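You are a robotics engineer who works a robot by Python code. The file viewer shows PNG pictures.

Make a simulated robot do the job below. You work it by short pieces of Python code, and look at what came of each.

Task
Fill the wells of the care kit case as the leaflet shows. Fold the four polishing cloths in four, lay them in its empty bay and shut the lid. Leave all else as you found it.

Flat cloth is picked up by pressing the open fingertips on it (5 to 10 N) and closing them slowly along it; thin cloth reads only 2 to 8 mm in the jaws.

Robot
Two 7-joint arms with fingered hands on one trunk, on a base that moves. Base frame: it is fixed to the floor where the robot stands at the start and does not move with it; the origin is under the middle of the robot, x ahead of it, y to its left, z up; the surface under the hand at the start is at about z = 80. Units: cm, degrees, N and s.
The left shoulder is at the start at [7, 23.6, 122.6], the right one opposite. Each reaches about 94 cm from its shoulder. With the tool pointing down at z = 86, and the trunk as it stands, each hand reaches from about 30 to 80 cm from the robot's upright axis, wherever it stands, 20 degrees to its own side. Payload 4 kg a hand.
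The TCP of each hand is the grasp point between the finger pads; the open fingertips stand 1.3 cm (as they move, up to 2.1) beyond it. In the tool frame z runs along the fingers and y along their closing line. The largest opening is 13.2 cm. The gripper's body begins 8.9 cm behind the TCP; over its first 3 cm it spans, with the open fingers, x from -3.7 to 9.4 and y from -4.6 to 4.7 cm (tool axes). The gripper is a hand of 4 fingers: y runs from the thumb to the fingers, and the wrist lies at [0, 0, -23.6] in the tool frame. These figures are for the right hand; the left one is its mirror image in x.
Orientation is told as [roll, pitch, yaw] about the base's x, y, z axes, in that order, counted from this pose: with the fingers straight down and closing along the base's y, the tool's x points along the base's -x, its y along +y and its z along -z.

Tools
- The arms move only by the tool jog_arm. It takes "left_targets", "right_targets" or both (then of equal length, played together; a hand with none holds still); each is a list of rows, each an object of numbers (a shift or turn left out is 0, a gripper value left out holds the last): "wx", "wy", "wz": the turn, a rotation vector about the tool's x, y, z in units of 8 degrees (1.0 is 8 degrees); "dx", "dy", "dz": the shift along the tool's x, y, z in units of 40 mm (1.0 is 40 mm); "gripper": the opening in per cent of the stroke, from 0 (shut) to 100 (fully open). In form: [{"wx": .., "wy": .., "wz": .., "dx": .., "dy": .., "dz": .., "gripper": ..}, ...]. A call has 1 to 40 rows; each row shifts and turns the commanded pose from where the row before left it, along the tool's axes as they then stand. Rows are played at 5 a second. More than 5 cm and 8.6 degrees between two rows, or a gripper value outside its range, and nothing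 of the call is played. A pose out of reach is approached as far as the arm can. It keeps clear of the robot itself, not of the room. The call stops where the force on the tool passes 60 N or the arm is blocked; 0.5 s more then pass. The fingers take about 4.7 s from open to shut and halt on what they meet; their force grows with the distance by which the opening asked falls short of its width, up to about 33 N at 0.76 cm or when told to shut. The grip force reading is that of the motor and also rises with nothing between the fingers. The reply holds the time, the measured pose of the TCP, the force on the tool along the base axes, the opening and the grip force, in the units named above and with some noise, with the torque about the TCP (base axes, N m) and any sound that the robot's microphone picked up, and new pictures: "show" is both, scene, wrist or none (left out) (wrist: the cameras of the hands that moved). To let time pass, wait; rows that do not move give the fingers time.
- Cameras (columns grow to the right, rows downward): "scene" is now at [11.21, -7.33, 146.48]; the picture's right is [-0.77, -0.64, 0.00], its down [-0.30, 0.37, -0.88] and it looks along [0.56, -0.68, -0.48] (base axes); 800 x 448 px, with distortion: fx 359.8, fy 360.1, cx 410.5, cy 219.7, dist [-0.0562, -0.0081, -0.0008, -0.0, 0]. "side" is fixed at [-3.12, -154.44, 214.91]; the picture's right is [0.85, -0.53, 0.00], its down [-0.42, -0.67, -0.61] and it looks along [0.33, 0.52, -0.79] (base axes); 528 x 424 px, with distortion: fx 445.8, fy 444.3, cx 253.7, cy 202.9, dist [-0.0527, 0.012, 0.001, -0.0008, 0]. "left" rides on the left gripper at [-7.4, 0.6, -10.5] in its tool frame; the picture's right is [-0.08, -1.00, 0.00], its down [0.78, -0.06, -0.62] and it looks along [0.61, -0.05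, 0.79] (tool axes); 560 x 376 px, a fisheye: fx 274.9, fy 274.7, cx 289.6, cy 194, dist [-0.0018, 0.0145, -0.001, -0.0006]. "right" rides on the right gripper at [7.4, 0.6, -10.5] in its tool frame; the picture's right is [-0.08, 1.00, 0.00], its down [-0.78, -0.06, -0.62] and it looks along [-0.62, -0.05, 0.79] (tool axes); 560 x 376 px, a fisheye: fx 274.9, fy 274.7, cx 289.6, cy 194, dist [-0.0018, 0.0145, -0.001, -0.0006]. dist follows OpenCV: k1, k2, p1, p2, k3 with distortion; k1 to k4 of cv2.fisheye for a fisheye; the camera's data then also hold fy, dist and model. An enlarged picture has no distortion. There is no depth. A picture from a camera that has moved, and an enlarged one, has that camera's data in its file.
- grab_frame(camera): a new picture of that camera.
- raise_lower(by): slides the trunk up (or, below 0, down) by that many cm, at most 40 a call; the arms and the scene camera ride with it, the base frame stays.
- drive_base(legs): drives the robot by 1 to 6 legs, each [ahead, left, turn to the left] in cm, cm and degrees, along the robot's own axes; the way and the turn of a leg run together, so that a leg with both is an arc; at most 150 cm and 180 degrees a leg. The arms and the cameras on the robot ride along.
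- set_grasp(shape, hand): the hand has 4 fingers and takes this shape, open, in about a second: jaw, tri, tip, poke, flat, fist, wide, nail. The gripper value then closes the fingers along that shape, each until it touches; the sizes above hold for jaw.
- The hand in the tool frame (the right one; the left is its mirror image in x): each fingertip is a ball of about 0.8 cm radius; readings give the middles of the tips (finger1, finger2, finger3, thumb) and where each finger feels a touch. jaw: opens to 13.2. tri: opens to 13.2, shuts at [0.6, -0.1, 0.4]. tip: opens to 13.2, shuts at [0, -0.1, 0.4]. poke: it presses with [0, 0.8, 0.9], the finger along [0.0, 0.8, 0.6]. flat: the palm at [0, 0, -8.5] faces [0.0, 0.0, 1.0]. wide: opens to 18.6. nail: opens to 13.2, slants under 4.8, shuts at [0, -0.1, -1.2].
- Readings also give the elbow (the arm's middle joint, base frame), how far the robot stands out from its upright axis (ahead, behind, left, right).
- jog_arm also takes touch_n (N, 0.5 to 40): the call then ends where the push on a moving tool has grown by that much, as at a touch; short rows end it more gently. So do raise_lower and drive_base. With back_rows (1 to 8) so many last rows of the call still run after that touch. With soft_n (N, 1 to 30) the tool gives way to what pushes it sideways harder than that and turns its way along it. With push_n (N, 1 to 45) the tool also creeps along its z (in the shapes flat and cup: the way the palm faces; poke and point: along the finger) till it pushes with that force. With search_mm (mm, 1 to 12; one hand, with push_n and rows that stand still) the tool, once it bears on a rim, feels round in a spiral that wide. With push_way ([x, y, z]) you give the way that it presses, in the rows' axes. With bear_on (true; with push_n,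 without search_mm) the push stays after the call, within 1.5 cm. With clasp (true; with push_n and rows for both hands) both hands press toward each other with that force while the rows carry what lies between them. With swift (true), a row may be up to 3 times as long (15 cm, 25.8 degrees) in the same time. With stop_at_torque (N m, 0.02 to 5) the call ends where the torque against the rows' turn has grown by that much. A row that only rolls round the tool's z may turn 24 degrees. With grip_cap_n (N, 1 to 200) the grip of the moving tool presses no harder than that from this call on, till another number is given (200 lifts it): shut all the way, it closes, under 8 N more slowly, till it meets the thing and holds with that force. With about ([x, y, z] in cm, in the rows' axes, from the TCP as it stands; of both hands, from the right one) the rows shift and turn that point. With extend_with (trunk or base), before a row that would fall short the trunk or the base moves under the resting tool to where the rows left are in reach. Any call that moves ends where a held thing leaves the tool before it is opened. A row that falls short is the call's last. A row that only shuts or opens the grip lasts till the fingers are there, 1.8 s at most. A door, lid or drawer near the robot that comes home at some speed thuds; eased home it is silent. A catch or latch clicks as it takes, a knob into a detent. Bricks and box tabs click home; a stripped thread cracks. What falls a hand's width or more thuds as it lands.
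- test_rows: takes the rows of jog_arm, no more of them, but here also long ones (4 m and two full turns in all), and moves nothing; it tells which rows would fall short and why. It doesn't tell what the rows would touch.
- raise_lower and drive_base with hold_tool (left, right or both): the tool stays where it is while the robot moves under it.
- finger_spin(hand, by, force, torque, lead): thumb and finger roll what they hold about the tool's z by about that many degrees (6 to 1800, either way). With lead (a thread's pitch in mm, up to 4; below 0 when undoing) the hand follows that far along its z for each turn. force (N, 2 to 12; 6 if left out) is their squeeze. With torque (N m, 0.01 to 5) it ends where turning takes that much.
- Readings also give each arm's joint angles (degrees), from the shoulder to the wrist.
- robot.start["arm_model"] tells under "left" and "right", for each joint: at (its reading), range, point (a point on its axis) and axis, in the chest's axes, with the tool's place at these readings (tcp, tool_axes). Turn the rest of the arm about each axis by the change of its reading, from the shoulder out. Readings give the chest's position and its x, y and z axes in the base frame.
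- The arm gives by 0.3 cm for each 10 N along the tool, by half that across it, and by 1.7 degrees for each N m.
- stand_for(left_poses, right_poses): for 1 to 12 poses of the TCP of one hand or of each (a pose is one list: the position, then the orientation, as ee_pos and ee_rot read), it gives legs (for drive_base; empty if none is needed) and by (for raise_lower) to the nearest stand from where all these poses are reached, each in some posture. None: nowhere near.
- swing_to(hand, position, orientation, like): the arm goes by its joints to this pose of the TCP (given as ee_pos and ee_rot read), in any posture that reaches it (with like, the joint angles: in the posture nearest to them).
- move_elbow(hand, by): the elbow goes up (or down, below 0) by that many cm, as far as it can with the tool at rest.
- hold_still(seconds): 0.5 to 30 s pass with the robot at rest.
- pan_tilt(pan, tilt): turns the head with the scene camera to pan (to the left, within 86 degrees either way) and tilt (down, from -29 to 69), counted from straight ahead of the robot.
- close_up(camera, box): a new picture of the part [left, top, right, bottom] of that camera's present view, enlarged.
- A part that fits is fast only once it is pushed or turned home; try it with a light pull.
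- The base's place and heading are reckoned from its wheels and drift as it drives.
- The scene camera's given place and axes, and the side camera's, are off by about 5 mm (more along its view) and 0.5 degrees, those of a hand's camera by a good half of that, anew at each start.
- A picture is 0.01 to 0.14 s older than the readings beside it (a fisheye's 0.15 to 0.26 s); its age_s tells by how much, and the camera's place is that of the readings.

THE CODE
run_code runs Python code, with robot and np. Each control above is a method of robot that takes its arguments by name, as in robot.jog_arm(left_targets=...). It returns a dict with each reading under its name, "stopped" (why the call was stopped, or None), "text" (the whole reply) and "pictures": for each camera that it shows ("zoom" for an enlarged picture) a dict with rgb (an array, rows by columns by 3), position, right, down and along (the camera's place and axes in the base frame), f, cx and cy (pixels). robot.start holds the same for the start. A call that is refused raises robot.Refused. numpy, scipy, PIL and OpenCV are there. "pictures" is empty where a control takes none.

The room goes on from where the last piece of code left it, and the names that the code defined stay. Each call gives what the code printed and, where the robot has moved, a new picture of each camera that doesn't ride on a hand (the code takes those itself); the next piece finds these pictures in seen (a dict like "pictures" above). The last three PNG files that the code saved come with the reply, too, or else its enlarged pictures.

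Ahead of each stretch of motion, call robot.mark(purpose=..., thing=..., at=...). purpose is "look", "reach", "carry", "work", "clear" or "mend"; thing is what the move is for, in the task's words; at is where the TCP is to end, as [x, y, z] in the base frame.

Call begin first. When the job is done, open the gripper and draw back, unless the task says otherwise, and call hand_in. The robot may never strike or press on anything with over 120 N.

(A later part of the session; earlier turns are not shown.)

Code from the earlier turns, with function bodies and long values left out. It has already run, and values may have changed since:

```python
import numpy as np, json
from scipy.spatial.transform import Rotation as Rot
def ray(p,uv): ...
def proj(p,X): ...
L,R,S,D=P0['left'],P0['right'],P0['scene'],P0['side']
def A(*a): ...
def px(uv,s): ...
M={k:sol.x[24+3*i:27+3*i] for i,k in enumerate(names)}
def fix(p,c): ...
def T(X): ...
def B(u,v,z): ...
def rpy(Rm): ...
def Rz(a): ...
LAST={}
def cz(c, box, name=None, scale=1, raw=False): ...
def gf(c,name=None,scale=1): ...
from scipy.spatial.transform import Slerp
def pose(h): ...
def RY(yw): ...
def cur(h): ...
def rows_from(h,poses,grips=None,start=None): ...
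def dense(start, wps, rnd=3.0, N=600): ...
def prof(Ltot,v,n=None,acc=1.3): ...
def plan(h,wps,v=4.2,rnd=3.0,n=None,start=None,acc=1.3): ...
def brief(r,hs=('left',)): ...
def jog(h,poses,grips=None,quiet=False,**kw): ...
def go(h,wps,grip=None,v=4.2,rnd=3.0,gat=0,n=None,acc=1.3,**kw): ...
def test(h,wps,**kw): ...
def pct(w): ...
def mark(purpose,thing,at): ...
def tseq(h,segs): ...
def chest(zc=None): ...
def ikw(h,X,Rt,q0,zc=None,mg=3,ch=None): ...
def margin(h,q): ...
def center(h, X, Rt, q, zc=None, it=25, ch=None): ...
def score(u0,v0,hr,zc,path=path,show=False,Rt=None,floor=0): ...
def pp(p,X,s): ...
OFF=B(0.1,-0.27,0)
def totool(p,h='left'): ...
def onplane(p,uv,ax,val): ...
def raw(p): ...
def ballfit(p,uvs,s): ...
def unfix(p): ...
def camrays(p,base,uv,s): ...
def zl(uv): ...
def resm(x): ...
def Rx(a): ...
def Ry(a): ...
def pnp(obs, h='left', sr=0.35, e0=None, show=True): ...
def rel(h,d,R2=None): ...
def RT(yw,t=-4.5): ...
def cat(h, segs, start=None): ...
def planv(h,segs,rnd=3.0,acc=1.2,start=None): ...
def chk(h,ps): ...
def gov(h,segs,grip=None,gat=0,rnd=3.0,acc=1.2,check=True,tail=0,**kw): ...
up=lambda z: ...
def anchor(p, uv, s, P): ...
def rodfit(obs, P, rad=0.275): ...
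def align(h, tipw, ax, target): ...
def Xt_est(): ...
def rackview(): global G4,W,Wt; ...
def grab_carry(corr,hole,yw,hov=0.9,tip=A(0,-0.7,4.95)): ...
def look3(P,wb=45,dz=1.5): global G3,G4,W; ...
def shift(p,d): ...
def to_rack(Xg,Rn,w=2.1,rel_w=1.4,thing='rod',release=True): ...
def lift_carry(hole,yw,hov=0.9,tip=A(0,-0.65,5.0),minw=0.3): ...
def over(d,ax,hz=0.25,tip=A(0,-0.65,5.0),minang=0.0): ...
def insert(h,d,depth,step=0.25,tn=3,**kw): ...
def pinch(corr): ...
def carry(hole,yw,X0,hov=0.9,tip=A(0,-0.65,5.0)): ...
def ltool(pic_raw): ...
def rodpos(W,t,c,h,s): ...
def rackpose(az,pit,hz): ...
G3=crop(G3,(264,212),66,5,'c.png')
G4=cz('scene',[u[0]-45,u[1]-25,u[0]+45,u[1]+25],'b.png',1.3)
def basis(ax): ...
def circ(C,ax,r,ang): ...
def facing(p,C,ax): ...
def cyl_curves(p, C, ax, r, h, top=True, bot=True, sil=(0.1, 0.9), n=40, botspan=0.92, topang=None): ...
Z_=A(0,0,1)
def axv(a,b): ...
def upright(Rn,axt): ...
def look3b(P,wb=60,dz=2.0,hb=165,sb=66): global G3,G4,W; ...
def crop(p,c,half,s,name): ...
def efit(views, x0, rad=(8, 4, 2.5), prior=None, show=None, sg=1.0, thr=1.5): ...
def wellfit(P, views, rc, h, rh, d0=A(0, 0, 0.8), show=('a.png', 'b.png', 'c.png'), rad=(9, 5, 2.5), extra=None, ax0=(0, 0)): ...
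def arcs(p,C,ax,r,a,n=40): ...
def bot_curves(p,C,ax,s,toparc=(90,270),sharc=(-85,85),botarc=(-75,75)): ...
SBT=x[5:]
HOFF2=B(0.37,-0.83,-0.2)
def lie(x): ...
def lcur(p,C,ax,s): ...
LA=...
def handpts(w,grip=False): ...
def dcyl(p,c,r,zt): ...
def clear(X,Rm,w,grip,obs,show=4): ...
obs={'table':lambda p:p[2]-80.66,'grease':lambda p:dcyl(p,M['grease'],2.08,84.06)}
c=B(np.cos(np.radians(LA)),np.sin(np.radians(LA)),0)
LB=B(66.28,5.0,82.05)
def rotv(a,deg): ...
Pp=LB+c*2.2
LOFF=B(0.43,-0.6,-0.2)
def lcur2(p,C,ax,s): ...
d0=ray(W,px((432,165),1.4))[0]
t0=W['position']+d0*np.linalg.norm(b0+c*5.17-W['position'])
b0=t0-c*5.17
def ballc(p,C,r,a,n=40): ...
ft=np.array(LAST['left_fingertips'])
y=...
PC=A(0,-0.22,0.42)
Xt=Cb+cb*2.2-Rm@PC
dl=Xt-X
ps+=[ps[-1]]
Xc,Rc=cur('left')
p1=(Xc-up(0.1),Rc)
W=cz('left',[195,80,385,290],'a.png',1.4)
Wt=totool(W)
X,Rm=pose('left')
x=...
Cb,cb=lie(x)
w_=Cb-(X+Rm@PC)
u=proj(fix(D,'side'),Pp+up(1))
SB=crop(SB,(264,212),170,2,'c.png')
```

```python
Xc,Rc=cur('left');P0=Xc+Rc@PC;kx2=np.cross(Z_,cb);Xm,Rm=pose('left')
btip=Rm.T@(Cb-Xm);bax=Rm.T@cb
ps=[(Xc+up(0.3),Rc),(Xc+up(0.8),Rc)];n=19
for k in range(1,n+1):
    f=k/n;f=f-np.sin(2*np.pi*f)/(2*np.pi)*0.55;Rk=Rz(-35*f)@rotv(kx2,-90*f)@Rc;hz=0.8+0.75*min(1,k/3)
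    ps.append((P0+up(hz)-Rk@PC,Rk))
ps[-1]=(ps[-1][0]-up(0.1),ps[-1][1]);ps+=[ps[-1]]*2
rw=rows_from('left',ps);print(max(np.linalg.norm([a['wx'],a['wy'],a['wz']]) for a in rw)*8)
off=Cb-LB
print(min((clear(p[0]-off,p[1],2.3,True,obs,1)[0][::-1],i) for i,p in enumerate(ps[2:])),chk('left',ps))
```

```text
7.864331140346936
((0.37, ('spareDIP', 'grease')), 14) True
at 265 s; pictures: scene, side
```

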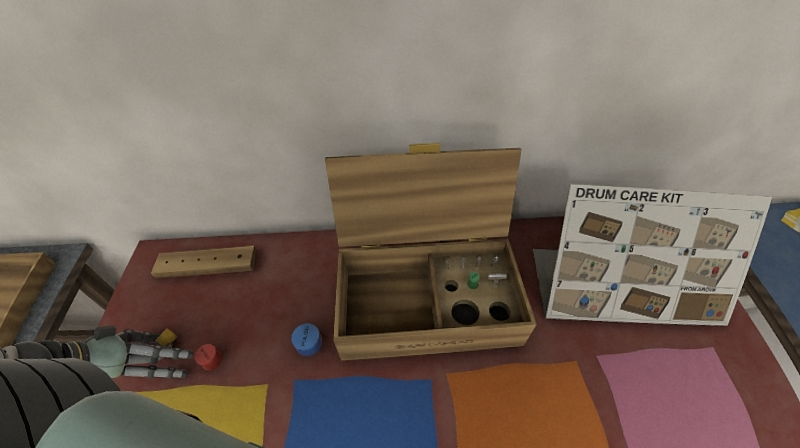

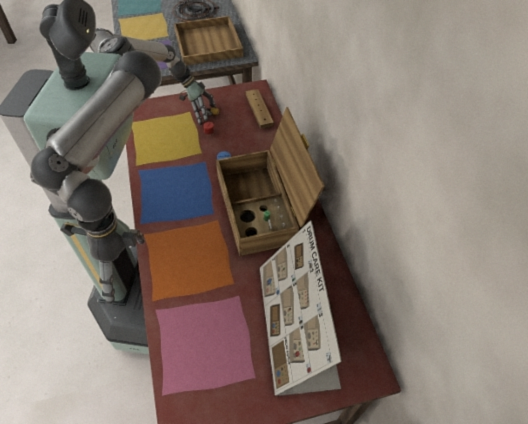

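```python
ps=[(Xc+up(0.3),Rc),(Xc+up(0.8),Rc)];n=22
for k in range(1,n+1):
    f0=k/n;f=f0-np.sin(2*np.pi*f0)/(2*np.pi)*0.55;Rk=Rz(-35*f)@rotv(kx2,-90*f)@Rc;hz=0.8+0.75*min(1,k/3)-0.3*max(0,(k-n+4)/4);g=min(1,f0/0.6);g=g*g*(3-2*g)
    ps.append((P0+up(hz)+B(1.5,3,0)*g-Rk@PC,Rk))
ps+=[ps[-1]]*2
print(min((clear(p[0]-off,p[1],2.3,True,obs,1)[0][::-1],i) for i,p in enumerate(ps[2:])));assert chk('left',ps)
mark('mend','bottle',ps[-1][0]-up(0.5))
r=jog('left',ps)
X,Rm=pose('left');Pb=X+Rm@PC-off
W=cz('left',[195,80,385,290],'a.png',1.4)
u=proj(gf('scene'),Pb+OFF);GB=cz('scene',[u[0]-45,u[1]-25,u[0]+45,u[1]+25],None);GB=crop(GB,(400,224),165,2,'b.png')
u=proj(fix(D,'side'),Pb);SB=cz('side',[u[0]-40,u[1]-32,u[0]+40,u[1]+32],None);SB=crop(SB,(264,212),110,3,'c.png')
```

```text
((0.56, ('spare', 'table')), 21)
t=270.8 stopped=None
 left T=[65.93  8.8  83.01] rot=[  2.8  -49.5  116.53] F=[0.  0.  0.4] w=2.21 gf=2.7 q=[  75   56 -131   70  -84   -7  -20]
 left_touch: [-, [-0.03, 1.27, 0.55], -, [0.01, -1.47, 0.3]]
 left joints allow a turn about the tool's z of: [150.0, -190.0]
at 271 s; pictures: scene, side, a.png, b.png, c.png
```

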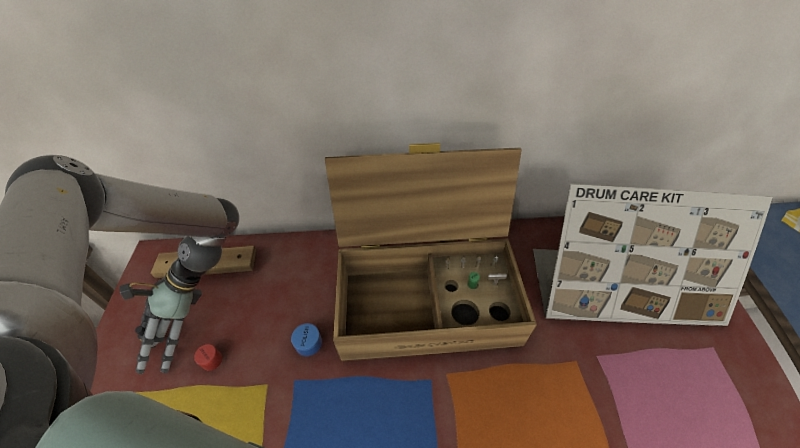

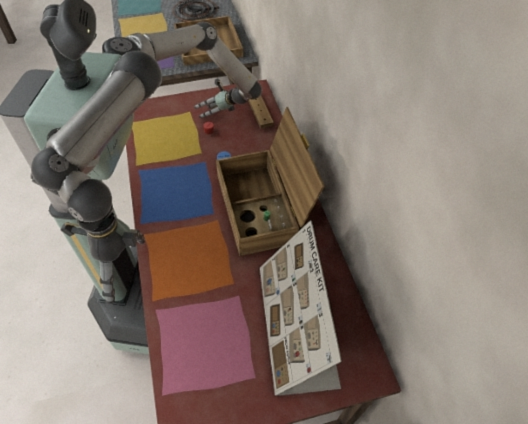

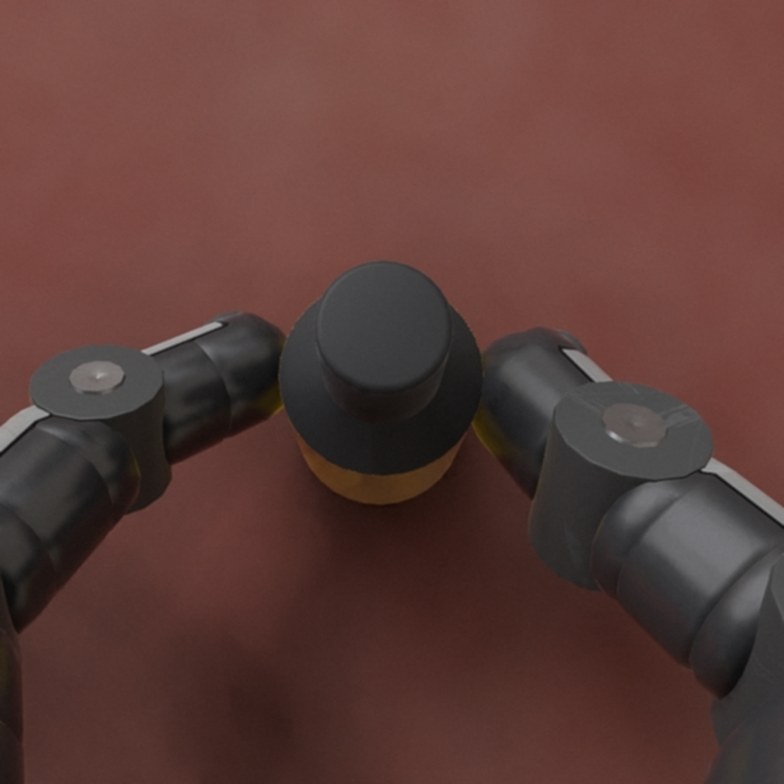

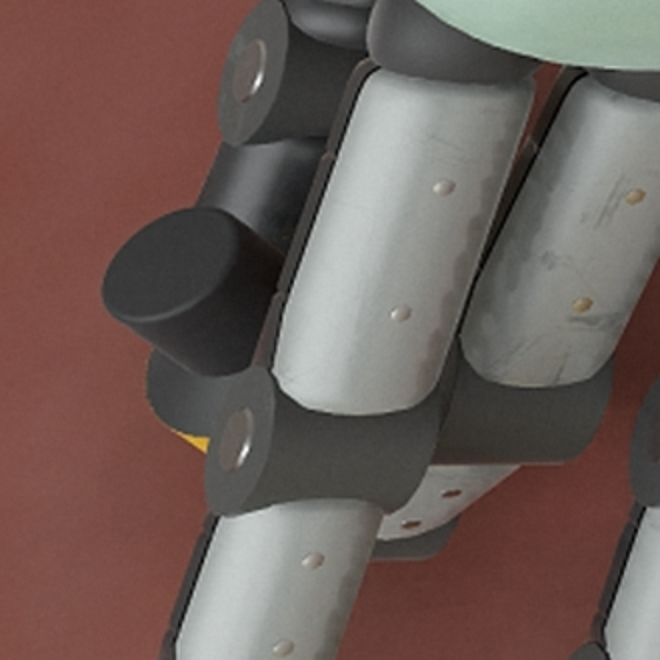

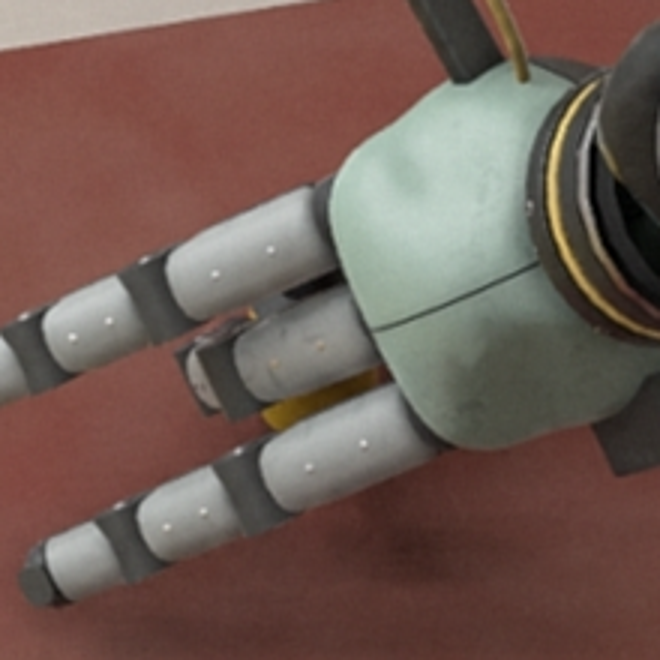

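```python
X,Rm=pose('left');C0=X+Rm@btip
x=efit([(W,lambda x:lcur2(W,x[:3],axv(x[3],x[4]),SBT),1)],[*C0,0,0],rad=(10,5,2.5),show=['b.png']);print(T(x[:3]),T(C0),np.degrees(T(A(x[3],x[4],0))))
if np.degrees(np.hypot(x[3],x[4]))<5:
    Xc,Rc=cur('left');r=jog('left',[(Xc-up(0.2*i),Rc) for i in range(1,7)],touch_n=1.5)
```

```text
n [(140, 140)] med 0.24
[65.98  9.02 80.3 ] [66.01  9.17 80.56] [-0.99  0.62  0.  ]
t=271.7 stopped=stopped in row 2 (left hand): the force on the tool changed by as much as was asked; the commanded pose now lies on the row's line, as far along as the tool got
 left T=[65.95  8.82 82.98] rot=[  2.8  -49.5  116.53] F=[-0.03  0.1   0.6 ] w=2.21 gf=3.1 q=[  75   56 -131   70  -84   -7  -20]
 left_touch: [-, [0.01, 1.16, 0.45], -, [-0.04, -1.52, 0.37]]
 left joints allow a turn about the tool's z of: [150.0, -190.0]
 stopped in row 2 (left hand): the force on the tool changed by as much as was asked; the commanded pose now lies on the row's line, as far along as the tool got
at 272 s; pictures: scene, side, b.png
```

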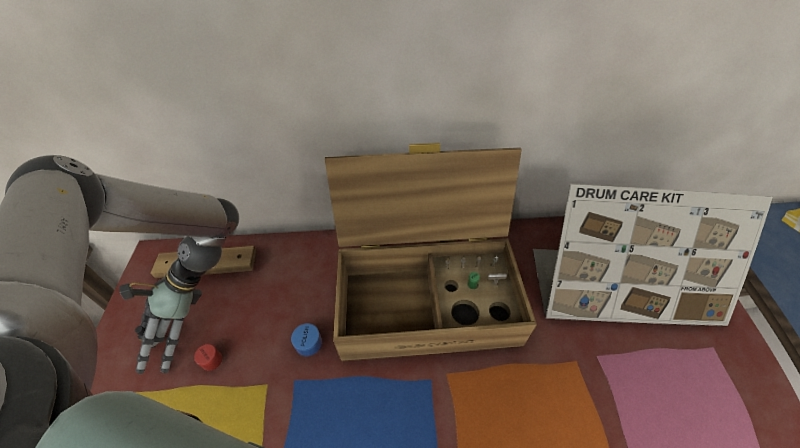

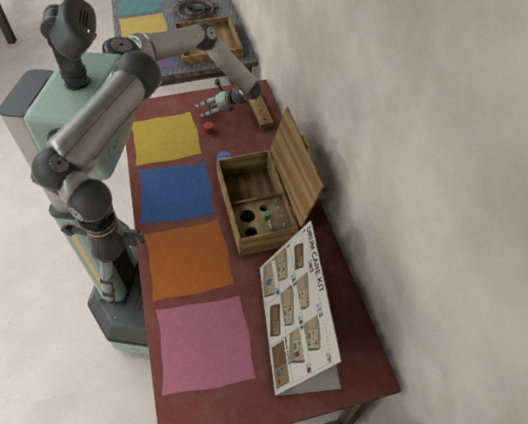

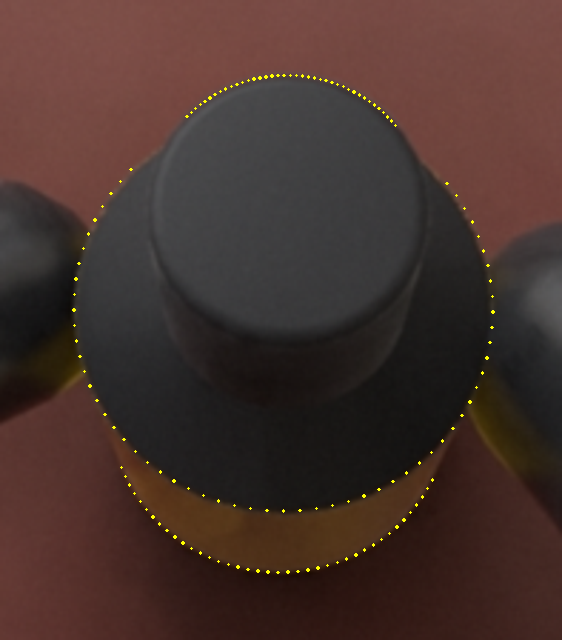

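```python
Xc,Rc=cur('left');Cst=A(*x[:2],80.42)
mark('mend','bottle',Cst+up(3.1))
jog('left',[(Xc,Rc)],[pct(4.4)],quiet=True)
P0=Xc+Rc@PC;P1=Cst+up(2.95);Rn=RT(85,-3.0);sl=Slerp([0,1],Rot.from_matrix([Rc,Rn]));n=11;ps=[]
for k in range(1,n+1):
    f0=k/n;f=f0-np.sin(2*np.pi*f0)/(2*np.pi)*0.5;Rk=sl(min(1,f)).as_matrix();ps.append((P0+(P1-P0)*min(1,f0*2.5)-Rk@PC,Rk))
ps+=[ps[-1]]*2;assert chk('left',ps)
r=jog('left',ps)
W=cz('left',[195,80,385,290],'a.png',1.4);Wt=totool(W);X,Rm=pose('left')
x=efit([(W,lambda x:bot_curves(W,x[:3],Z_,SBT,toparc=(90,270),sharc=(-85,85)),1)],Cst,rad=(16,10,5,2.5),prior=lambda y:A((y[2]-80.42)/0.3),show=['b.png'])
print(T(x),Rm.T@(x+up(2.65)-X)-PC,LAST['left_fingertips'])
```

```text
t=276.2 stopped=None
 left T=[65.83  9.02 83.88] rot=[ 3.1   0.   84.73] F=[-0.1  -0.03  0.4 ] w=4.42 gf=0.1 q=[  89   98 -124   89  -58    1  -82]
 left joints allow a turn about the tool's z of: [90.0, -260.0]
n [(156, 160)] med 0.43
[65.98  9.42 80.39] [-0.41  0.06  0.42] [[-2.36, 10.39, -1.29], [0.02, 3.0, 0.48], [2.31, 10.33, -1.22], [0.1, -3.14, 0.37]]
at 276 s; pictures: scene, side, a.png, b.png
```

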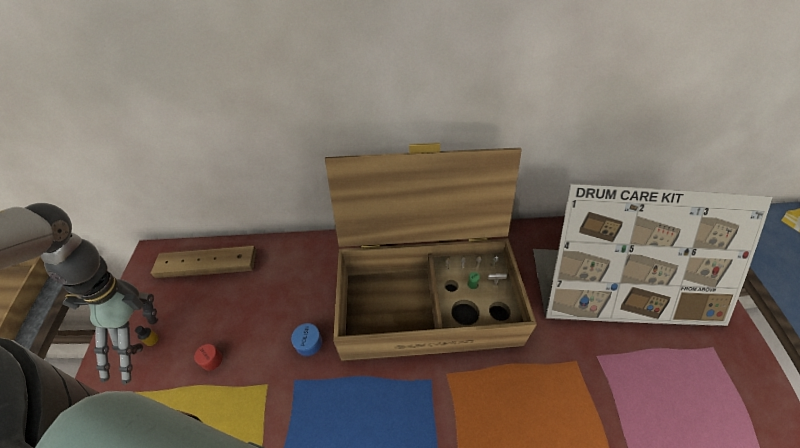

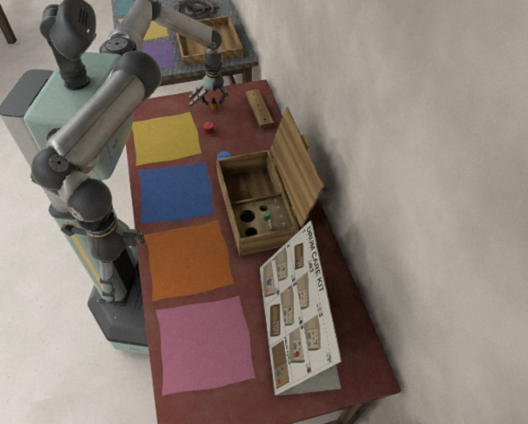

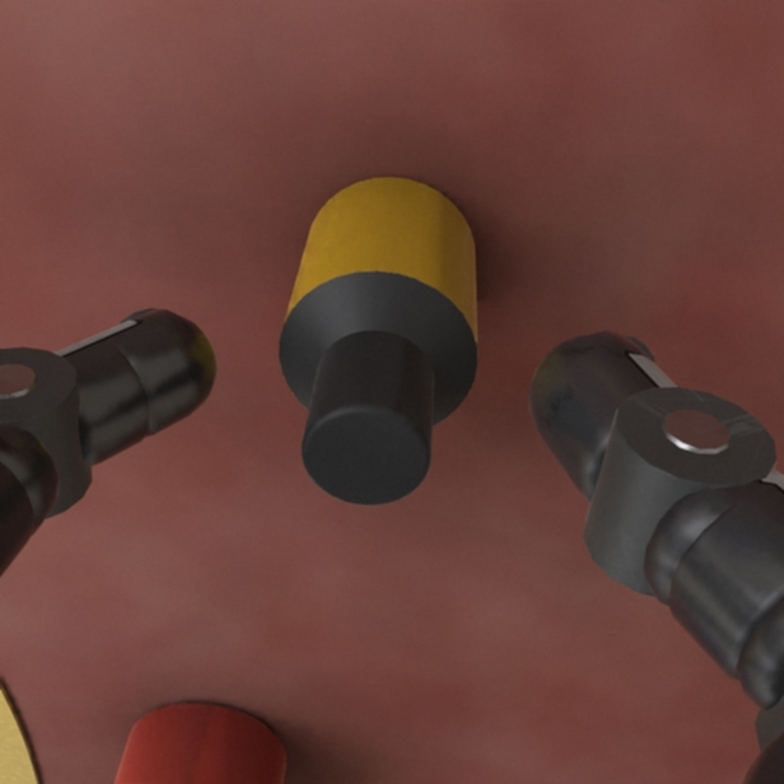

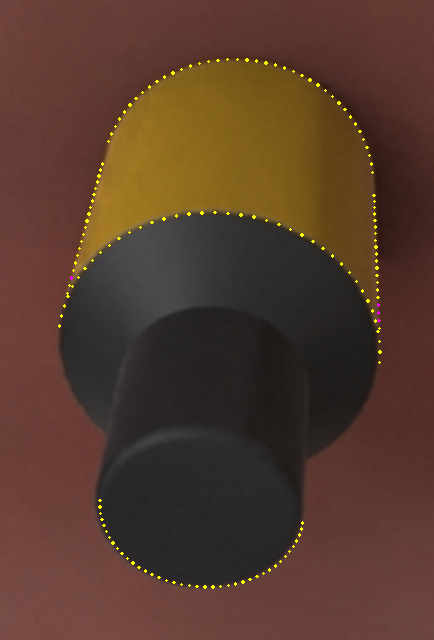

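```python
Pb=x-off+up(2.7)
u=proj(gf('scene'),Pb+OFF);GB=cz('scene',[u[0]-45,u[1]-25,u[0]+45,u[1]+25],None);GB=crop(GB,(400,224),165,2,'b.png')
u=proj(fix(D,'side'),Pb);SB=cz('side',[u[0]-40,u[1]-32,u[0]+40,u[1]+32],None);SB=crop(SB,(264,212),82,4,'c.png')
```

```text
at 276 s; pictures: b.png, c.png
```

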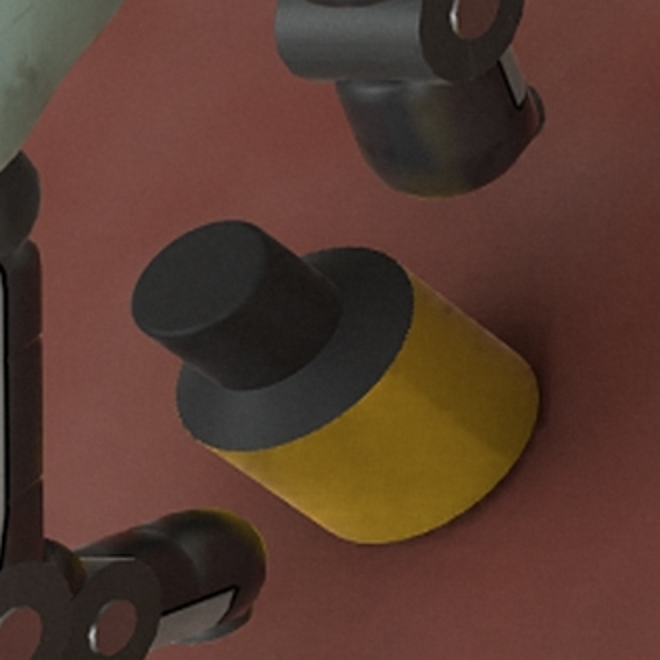

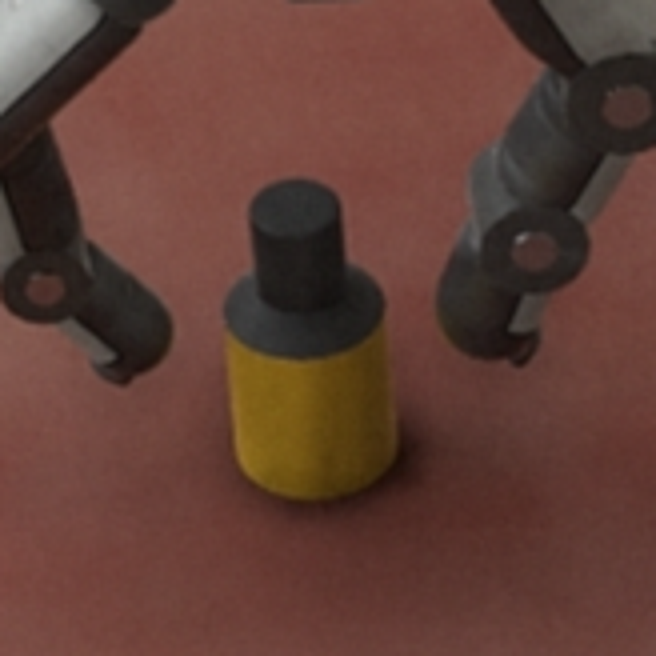

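```python
ft=np.array(LAST['left_fingertips']);bf=X+Rm@A(0,ft[1,1]-0.08,0.55);bt=X+Rm@A(0,ft[3,1]-0.08,0.38)
gb=anchor(GB,(443,112),2,bt);sb=anchor(SB,(482,312),4,bt)
def cf2(p,k,a1,a2):
    def f(y):
        sh=y[k]*p['right']+y[k+1]*p['down'];return bot_curves(p,y[:3]+sh,Z_,SBT)+[ballc(p,bf+sh,0.77,a1),ballc(p,bt+sh,0.9,a2)]
    return f
y=efit([(W,lambda y:bot_curves(W,y[:3],Z_,SBT),1),(gb,cf2(gb,3,(-100,20),(40,170)),1),(sb,cf2(sb,5,(-60,70),(80,200)),1)],[*x,0,0,0,0],rad=(14,8,4,2.5),show=[None,'b.png','c.png'])
print(T(y[:3]),y[3:],Rm.T@(y[:3]+up(2.65)-X)-PC)
```

```text
n [(156, 160), (231, 240), (238, 240)] med 0.39
[65.97  9.38 80.31] [ 0.01  0.27  0.05 -0.14] [-0.37  0.06  0.49]
at 276 s; pictures: b.png, c.png
```

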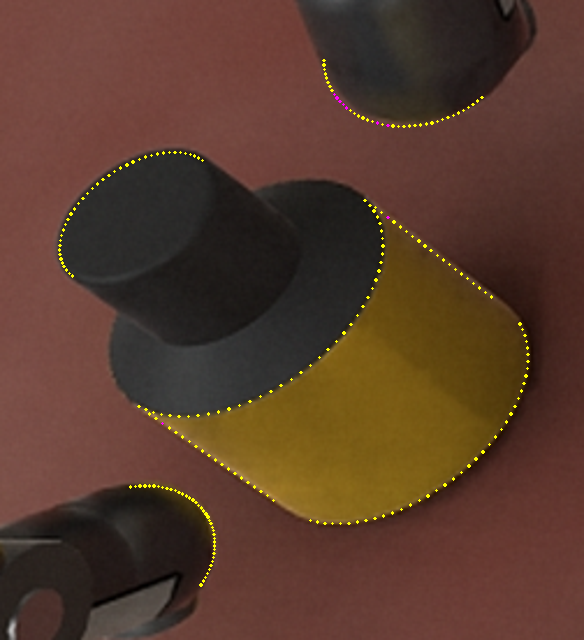

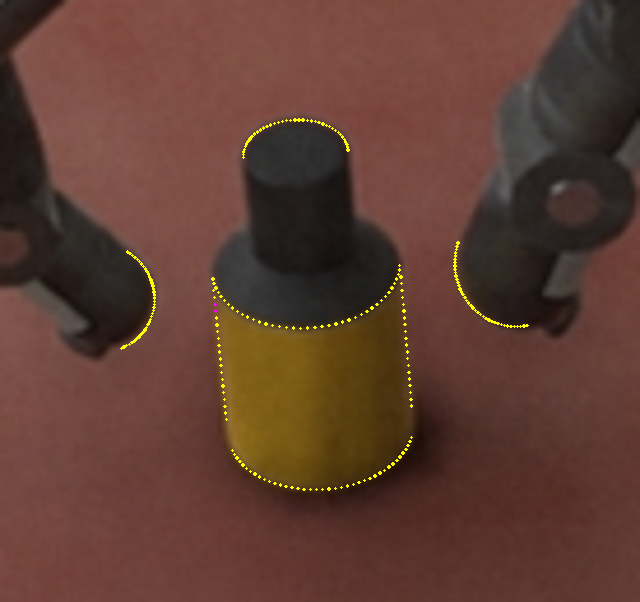

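```python
p1=rel('left',(-0.37,0.05,0.6))
mark('reach','bottle',p1[0])
r=jog('left',[p1,p1,p1,p1,p1],[None,None,0,0,0],grip_cap_n=6)
W=cz('left',[195,80,385,290],'a.png',1.4);X,Rm=pose('left')
x=efit([(W,lambda x:bot_curves(W,x[:3],axv(x[3],x[4]),SBT,sharc=(-65,65)),1)],[*y[:3],0,0],rad=(10,5,2.5),prior=lambda z:A((z[2]-80.33)/0.05),show=['b.png'])
btip=Rm.T@(x[:3]-X);bax=Rm.T@axv(x[3],x[4]);print(T(x[:3]),np.degrees(T(A(x[3],x[4],0))),btip,btip+bax*2.55-PC,LAST['left_fingertips'])
```

```text
t=278.6 stopped=None
 left T=[65.7   9.38 83.23] rot=[ 3.1   0.   84.73] F=[0.19 0.06 0.4 ] w=2.34 gf=6.1 q=[  88   98 -125   88  -57    2  -82]
 left_touch: [-, [0.02, 1.41, 0.49], -, [-0.05, -1.3, 0.39]]
 left joints allow a turn about the tool's z of: [90.0, -260.0]
n [(159, 160)] med 0.26
[65.73  9.45 80.39] [-1.06 -0.03  0.  ] [-0.07 -0.18  2.83] [-0.06  0.22 -0.13] [[-2.35, 8.82, -0.07], [0.09, 2.0, 0.49], [2.29, 8.87, -0.19], [-0.02, -2.14, 0.4]]
at 279 s; pictures: scene, side, a.png, b.png
```

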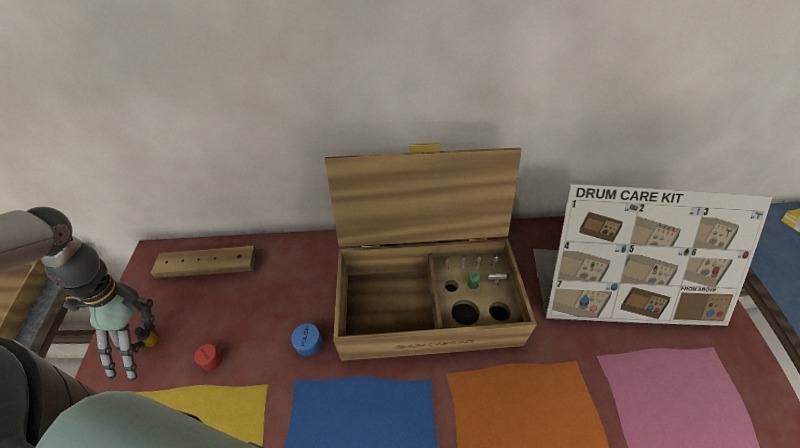

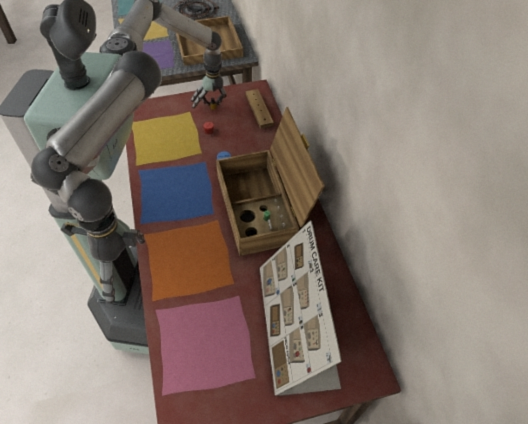

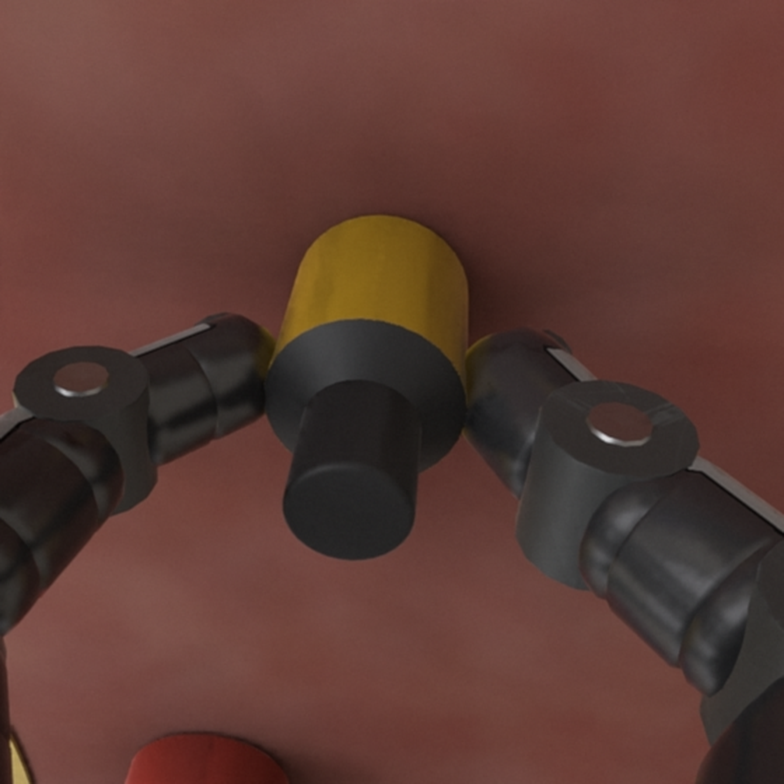

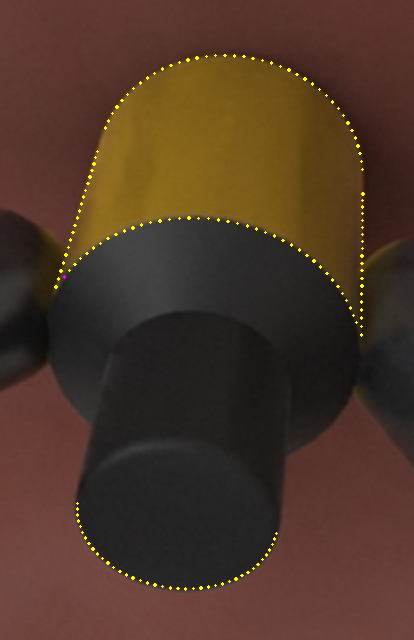

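```python
X0,Rc0=cur('left');Rb=upright(RT(33.5),bax);print(rpy(Rb))
Xh=M['wbottle']+HOFF2+up(0.6)-Rb@btip
mark('carry','bottle',Xh-up(1.7))
segs=[(X0+up(3),Rc0,1.2),(B(69.5,-8,88),RT(66,-2.5),2.4),(B(70.5,-19,90),RT(55,-2.3),2.4)]
r=gov('left',segs,rnd=[1.5,3],acc=0.5,tail=2)
W=cz('left',[195,80,385,290],'a.png',1.4);X,Rm=pose('left');a0=Rm@bax
x=efit([(W,lambda x:bot_curves(W,x[:3],axv(x[3],x[4]),SBT,sharc=(-65,65)),1)],[*(X+Rm@btip),a0[0],a0[1]],rad=(10,5,2.5),show=['b.png'])
btip2=Rm.T@(x[:3]-X);bax2=Rm.T@axv(x[3],x[4]);print(btip,btip2,np.degrees(bax),np.degrees(bax2))
```

```text
[ 4.15  0.12 15.87]
t=282.9 stopped=None
 left T=[ 70.35 -19.08  90.02] rot=[ 2.3  -0.1  54.73] F=[0.07 0.13 0.  ] w=2.34 gf=5.6 q=[  92   72 -115  112  -70   -7  -65]
 left_touch: [-, [-0.01, 1.33, 0.48], -, [-0.02, -1.38, 0.45]]
 left joints allow a turn about the tool's z of: [110.0, -230.0]
n [(154, 160)] med 0.23
[-0.07 -0.18  2.83] [-0.07 -0.18  2.79] [  0.12   4.15 -57.15] [ -0.4    3.98 -57.16]
at 283 s; pictures: scene, side, a.png, b.png
```

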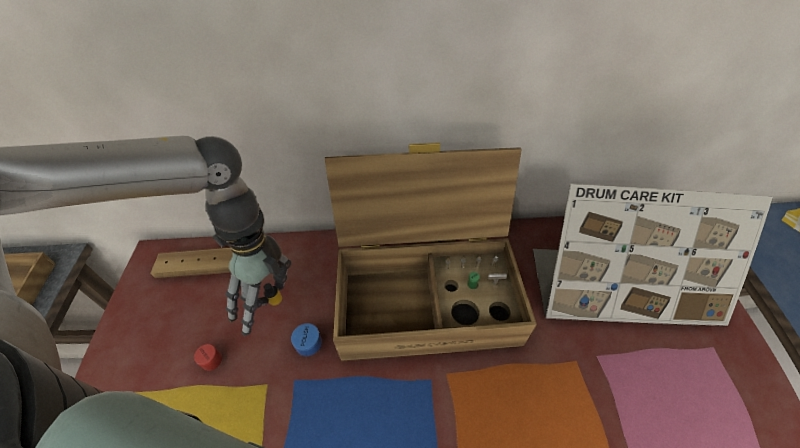

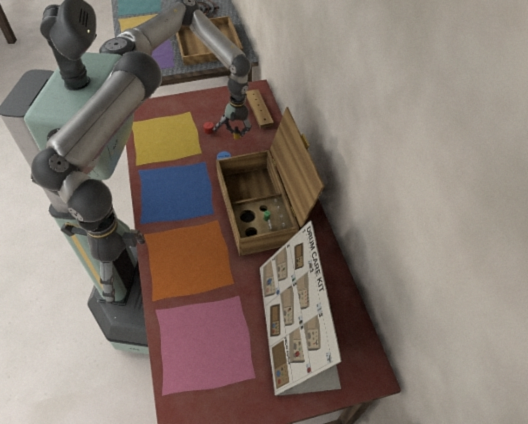

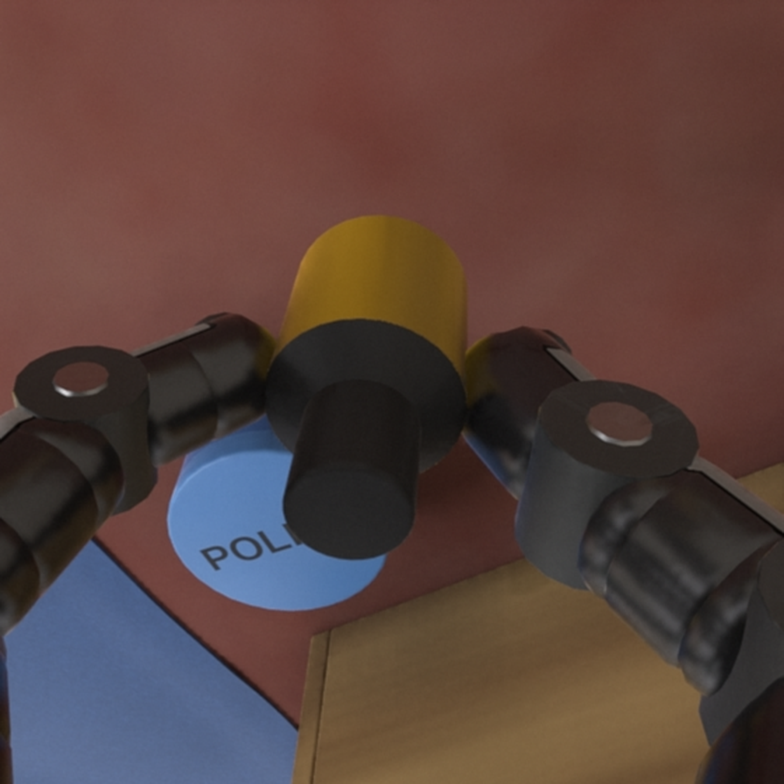

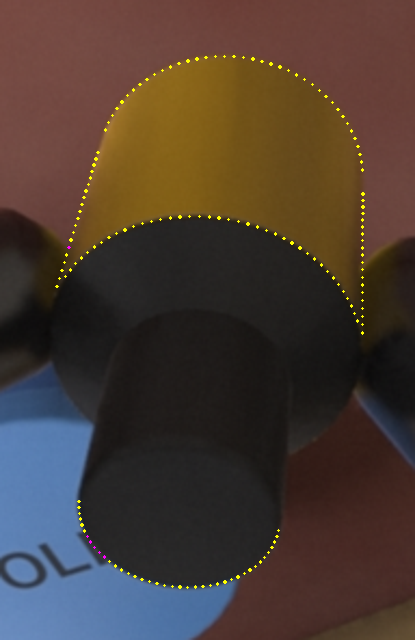

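```python
def dbox(p,lo,hi):
    t=T(p);q=np.maximum(A(*lo)-t,t-A(*hi));return np.linalg.norm(np.maximum(q,0))+min(0,q.max())
def dlid(p):
    t=T(p);a=A(80.2,90.8);b=A(85.8,110.7);w=A(t[0],t[2])-a;e=(b-a)/np.linalg.norm(b-a);s=np.clip(w@e,0,20.7);dd=np.linalg.norm(w-s*e);dv=max(0,t[1]+31.5,-69.3-t[1]);return np.hypot(dd,dv)-0.3
cobs={'plate':lambda p:dbox(p,(59,-69,80),(79,-52,86.33)),'div':lambda p:dbox(p,(59,-52,80),(79,-51.2,88)),'front':lambda p:dbox(p,(58.8,-69.3,80),(59.6,-31.5,90.5)),'back':lambda p:dbox(p,(78.9,-69.3,80),(79.65,-31.5,90.5)),'right':lambda p:dbox(p,(58.8,-69.3,80),(79.65,-68.5,90.5)),'left':lambda p:dbox(p,(58.8,-32.3,80),(79.65,-31.5,90.5)),'lid':dlid,
 'wax':lambda p:dcyl(p,M['wwax'],1.1,89.45),'key':lambda p:dbox(p,(70.4,-67,86),(71.3,-63,89.4))}
for k in(1,2,3,4): cobs['rod%d'%k]=lambda p,k=k:min(dcyl(p,M['rod%d'%k],0.65,88.9),dcyl(p,M['rod%d'%k],0.45,89.6))
for yw in(28,33.5,38):
    R_=upright(RT(yw),bax2)
    for dp in(1.0,1.3): print(yw,dp,clear(M['wbottle']-up(dp)-R_@btip2,R_,2.3,True,cobs,3),clear(M['wbottle']-up(dp)-R_@btip2,R_,3.3,False,cobs,3))
```

```text
28 1.0 [(('tDIP', 'wax'), -0.12), (('tnail', 'plate'), 0.28), (('fDIP', 'div'), 0.43)] [(('tDIP', 'wax'), -0.12), (('tnail', 'plate'), 0.25), (('th', 'plate'), 0.43)]
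28 1.3 [(('tDIP', 'wax'), -0.12), (('tnail', 'plate'), -0.02), (('fDIP', 'div'), 0.13)] [(('tDIP', 'wax'), -0.12), (('tnail', 'plate'), -0.05), (('th', 'plate'), 0.13)]
33.5 1.0 [(('tDIP', 'wax'), 0.25), (('tnail', 'plate'), 0.28), (('tDIP', 'rod2'), 0.41)] [(('tnail', 'plate'), 0.25), (('tDIP', 'wax'), 0.25), (('tDIP', 'rod2'), 0.38)]
33.5 1.3 [(('tnail', 'plate'), -0.02), (('fDIP', 'div'), 0.13), (('th', 'plate'), 0.16)] [(('tnail', 'plate'), -0.05), (('th', 'plate'), 0.13), (('fDIP', 'div'), 0.16)]
38 1.0 [(('tDIP', 'rod2'), 0.09), (('tnail', 'plate'), 0.28), (('fDIP', 'div'), 0.45)] [(('tDIP', 'rod2'), -0.02), (('tnail', 'plate'), 0.25), (('th', 'plate'), 0.43)]
38 1.3 [(('tnail', 'plate'), -0.02), (('tDIP', 'rod2'), 0.04), (('th', 'plate'), 0.16)] [(('tnail', 'plate'), -0.05), (('tDIP', 'rod2'), -0.02), (('th', 'plate'), 0.13)]
at 283 s; pictures: none, as the robot has not moved
```

```python
btip,bax=btip2,bax2;Rb=upright(RT(34),bax);Xh=M['wbottle']+HOFF2+up(0.7)-Rb@btip
segs=[(B(70.8,-24,95.5),RT(48,-3.5),2.6),(B(71.2,-50,95.5),Rb,3.2),(Xh+up(3.2),Rb,2),(Xh,Rb,1.0)]
ps=planv('left',segs,[2,3,1.2],0.6);print(min(clear(p[0]-HOFF2,p[1],2.3,True,cobs,1)[0][::-1] for p in ps),min(min(f(p[0]-HOFF2+p[1]@btip+up(1.4))-1.4 for k,f in cobs.items() if k!='plate') for p in ps))
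r=gov('left',segs,rnd=[2,3,1.2],acc=0.6,tail=2)
look3b(M['wbottle'],wb=70,dz=2.5,sb=75)
```

```text
(0.41, ('tDIP', 'wax')) 2.057143807643604
t=288.7 stopped=None
 left T=[ 71.   -56.35  89.59] rot=[ 3.8  -0.4  33.73] F=[0.35 0.22 0.2 ] w=2.4 gf=6.2 q=[  92   10 -117   78  -68    9  -55]
 left_touch: [-, [-0.01, 1.4, 0.36], -, [0.06, -1.42, 0.36]]
 left joints allow a turn about the tool's z of: [130.0, -230.0]
at 289 s; pictures: scene, side, a.png, b.png, c.png
```

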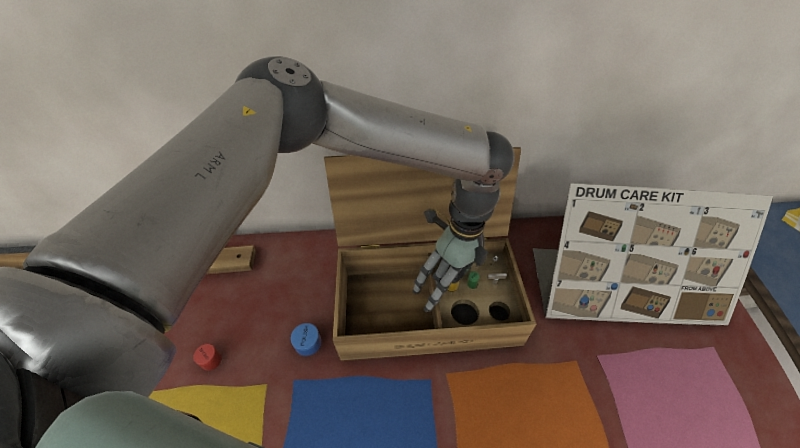

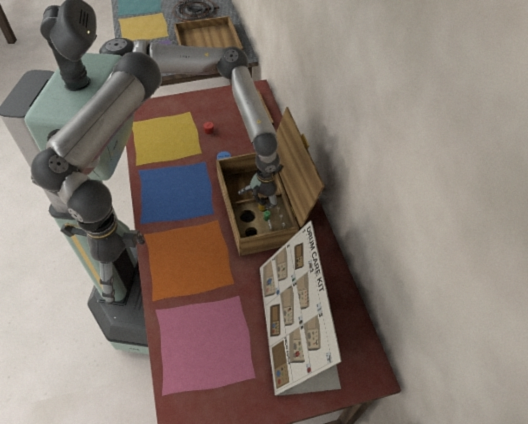

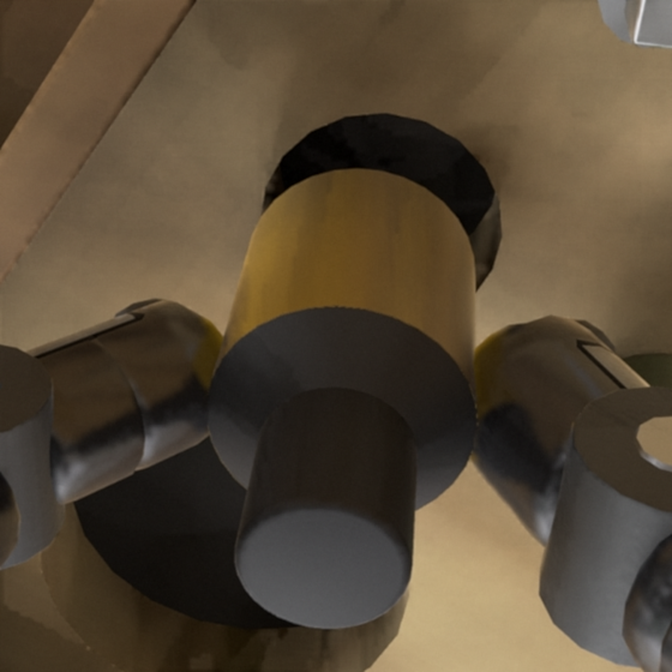

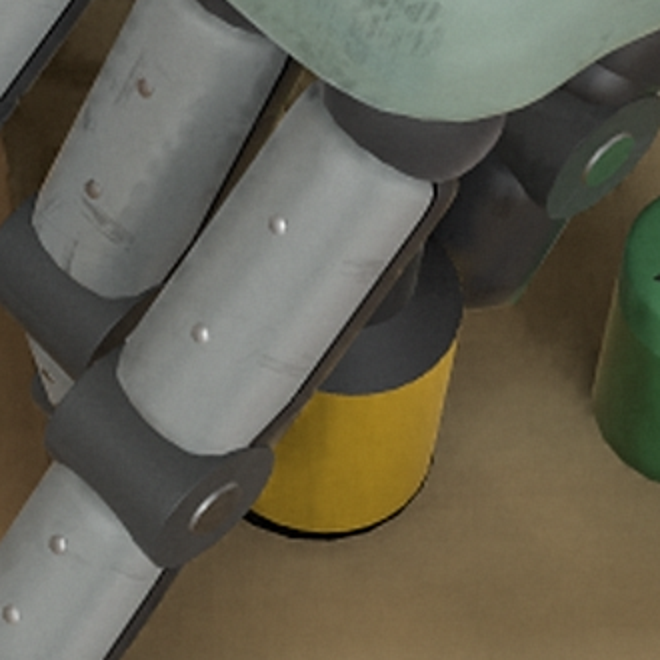

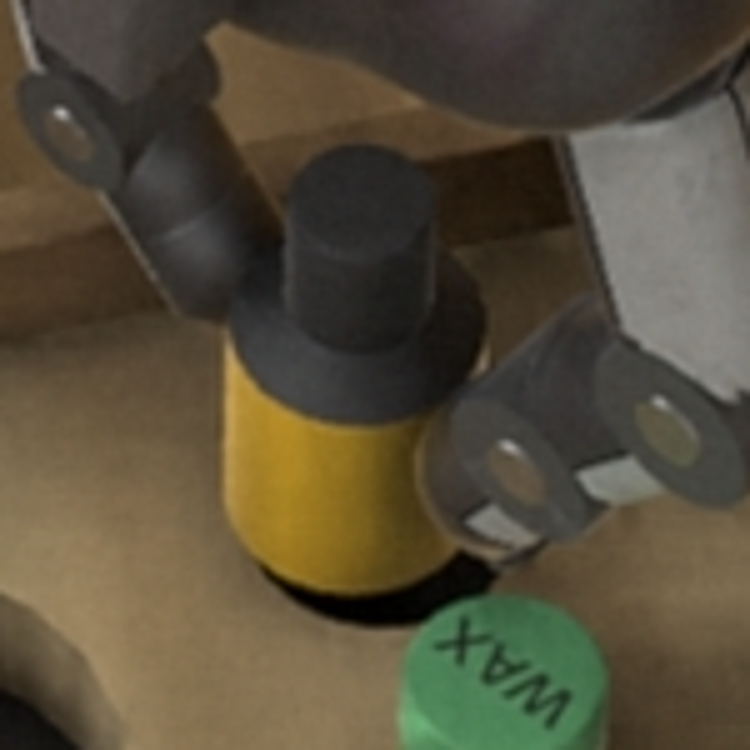

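```python
ex=lambda q,C,ax,i:[arcs(q,C+ax*SBT[3],ax,SBT[2],(100,260))] if i!=1 else []
d,ax=wellfit(M['wbottle'],[(W,1.2,(381,220),(-70,70),dict(bot=(-60,70),top=(-65,65),sil=(0.1,0.6)),1),(G4,2,(325,440),(-30,60),dict(bot=(-25,60),top=(5,80),sil=(0.2,0.9),sides=[1]),1),(G3,5,(385,515),(-55,10),dict(bot=(-35,40),top=(-80,35),sil=(0.1,0.9),sides=[0]),1)],1.39,SBT[1],1.49,d0=B(-0.35,0,0.5),extra=ex)
```

```text
n [(40, 40)] med 0.36
n [(38, 40)] med 0.25
n [(40, 40)] med 0.23
n [(196, 200), (136, 140), (178, 180)] med 0.32
tip-hole [-0.36 -0.02  0.58] lean [ 0.16 -0.34] r [1.38 1.49] cam shifts [-0.    0.    0.02 -0.01  0.01  0.1   0.03  0.01 -0.04]
at 289 s; pictures: a.png, b.png, c.png
```

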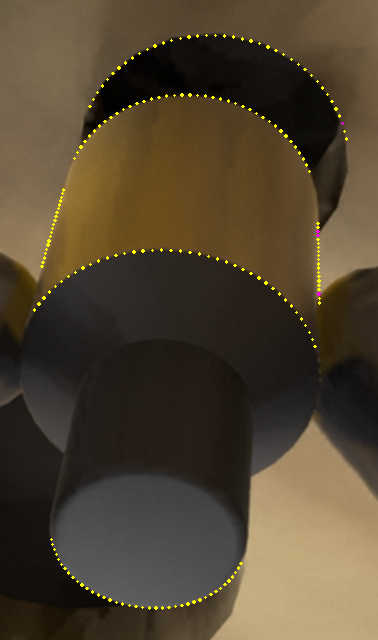

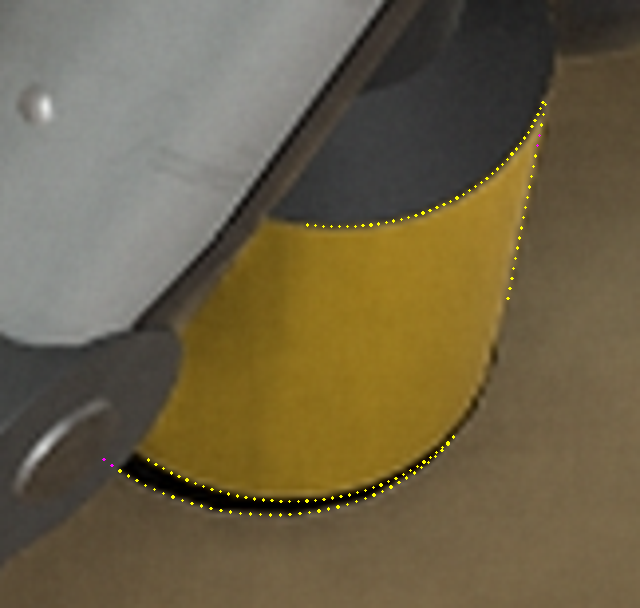

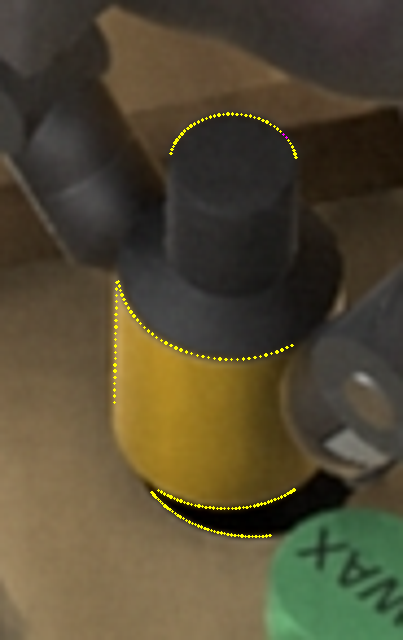

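```python
r=insert('left',d,1.15,step=0.22,tn=2.5)
robot.grab_frame(camera='left')
look3b(M['wbottle'],wb=70,dz=2.0,sb=75)
```

```text
t=290.8 stopped=None
 left T=[ 71.41 -56.31  87.86] rot=[ 3.8  -0.4  33.73] F=[-0.19  0.26  0.4 ] w=2.4 gf=6.7 q=[  91    9 -119   75  -65   10  -56]
 left_touch: [-, [0.03, 1.44, 0.39], -, [0.02, -1.38, 0.39]]
 left joints allow a turn about the tool's z of: [130.0, -240.0]
depth reached 1.15
at 291 s; pictures: scene, side, a.png, b.png, c.png
```

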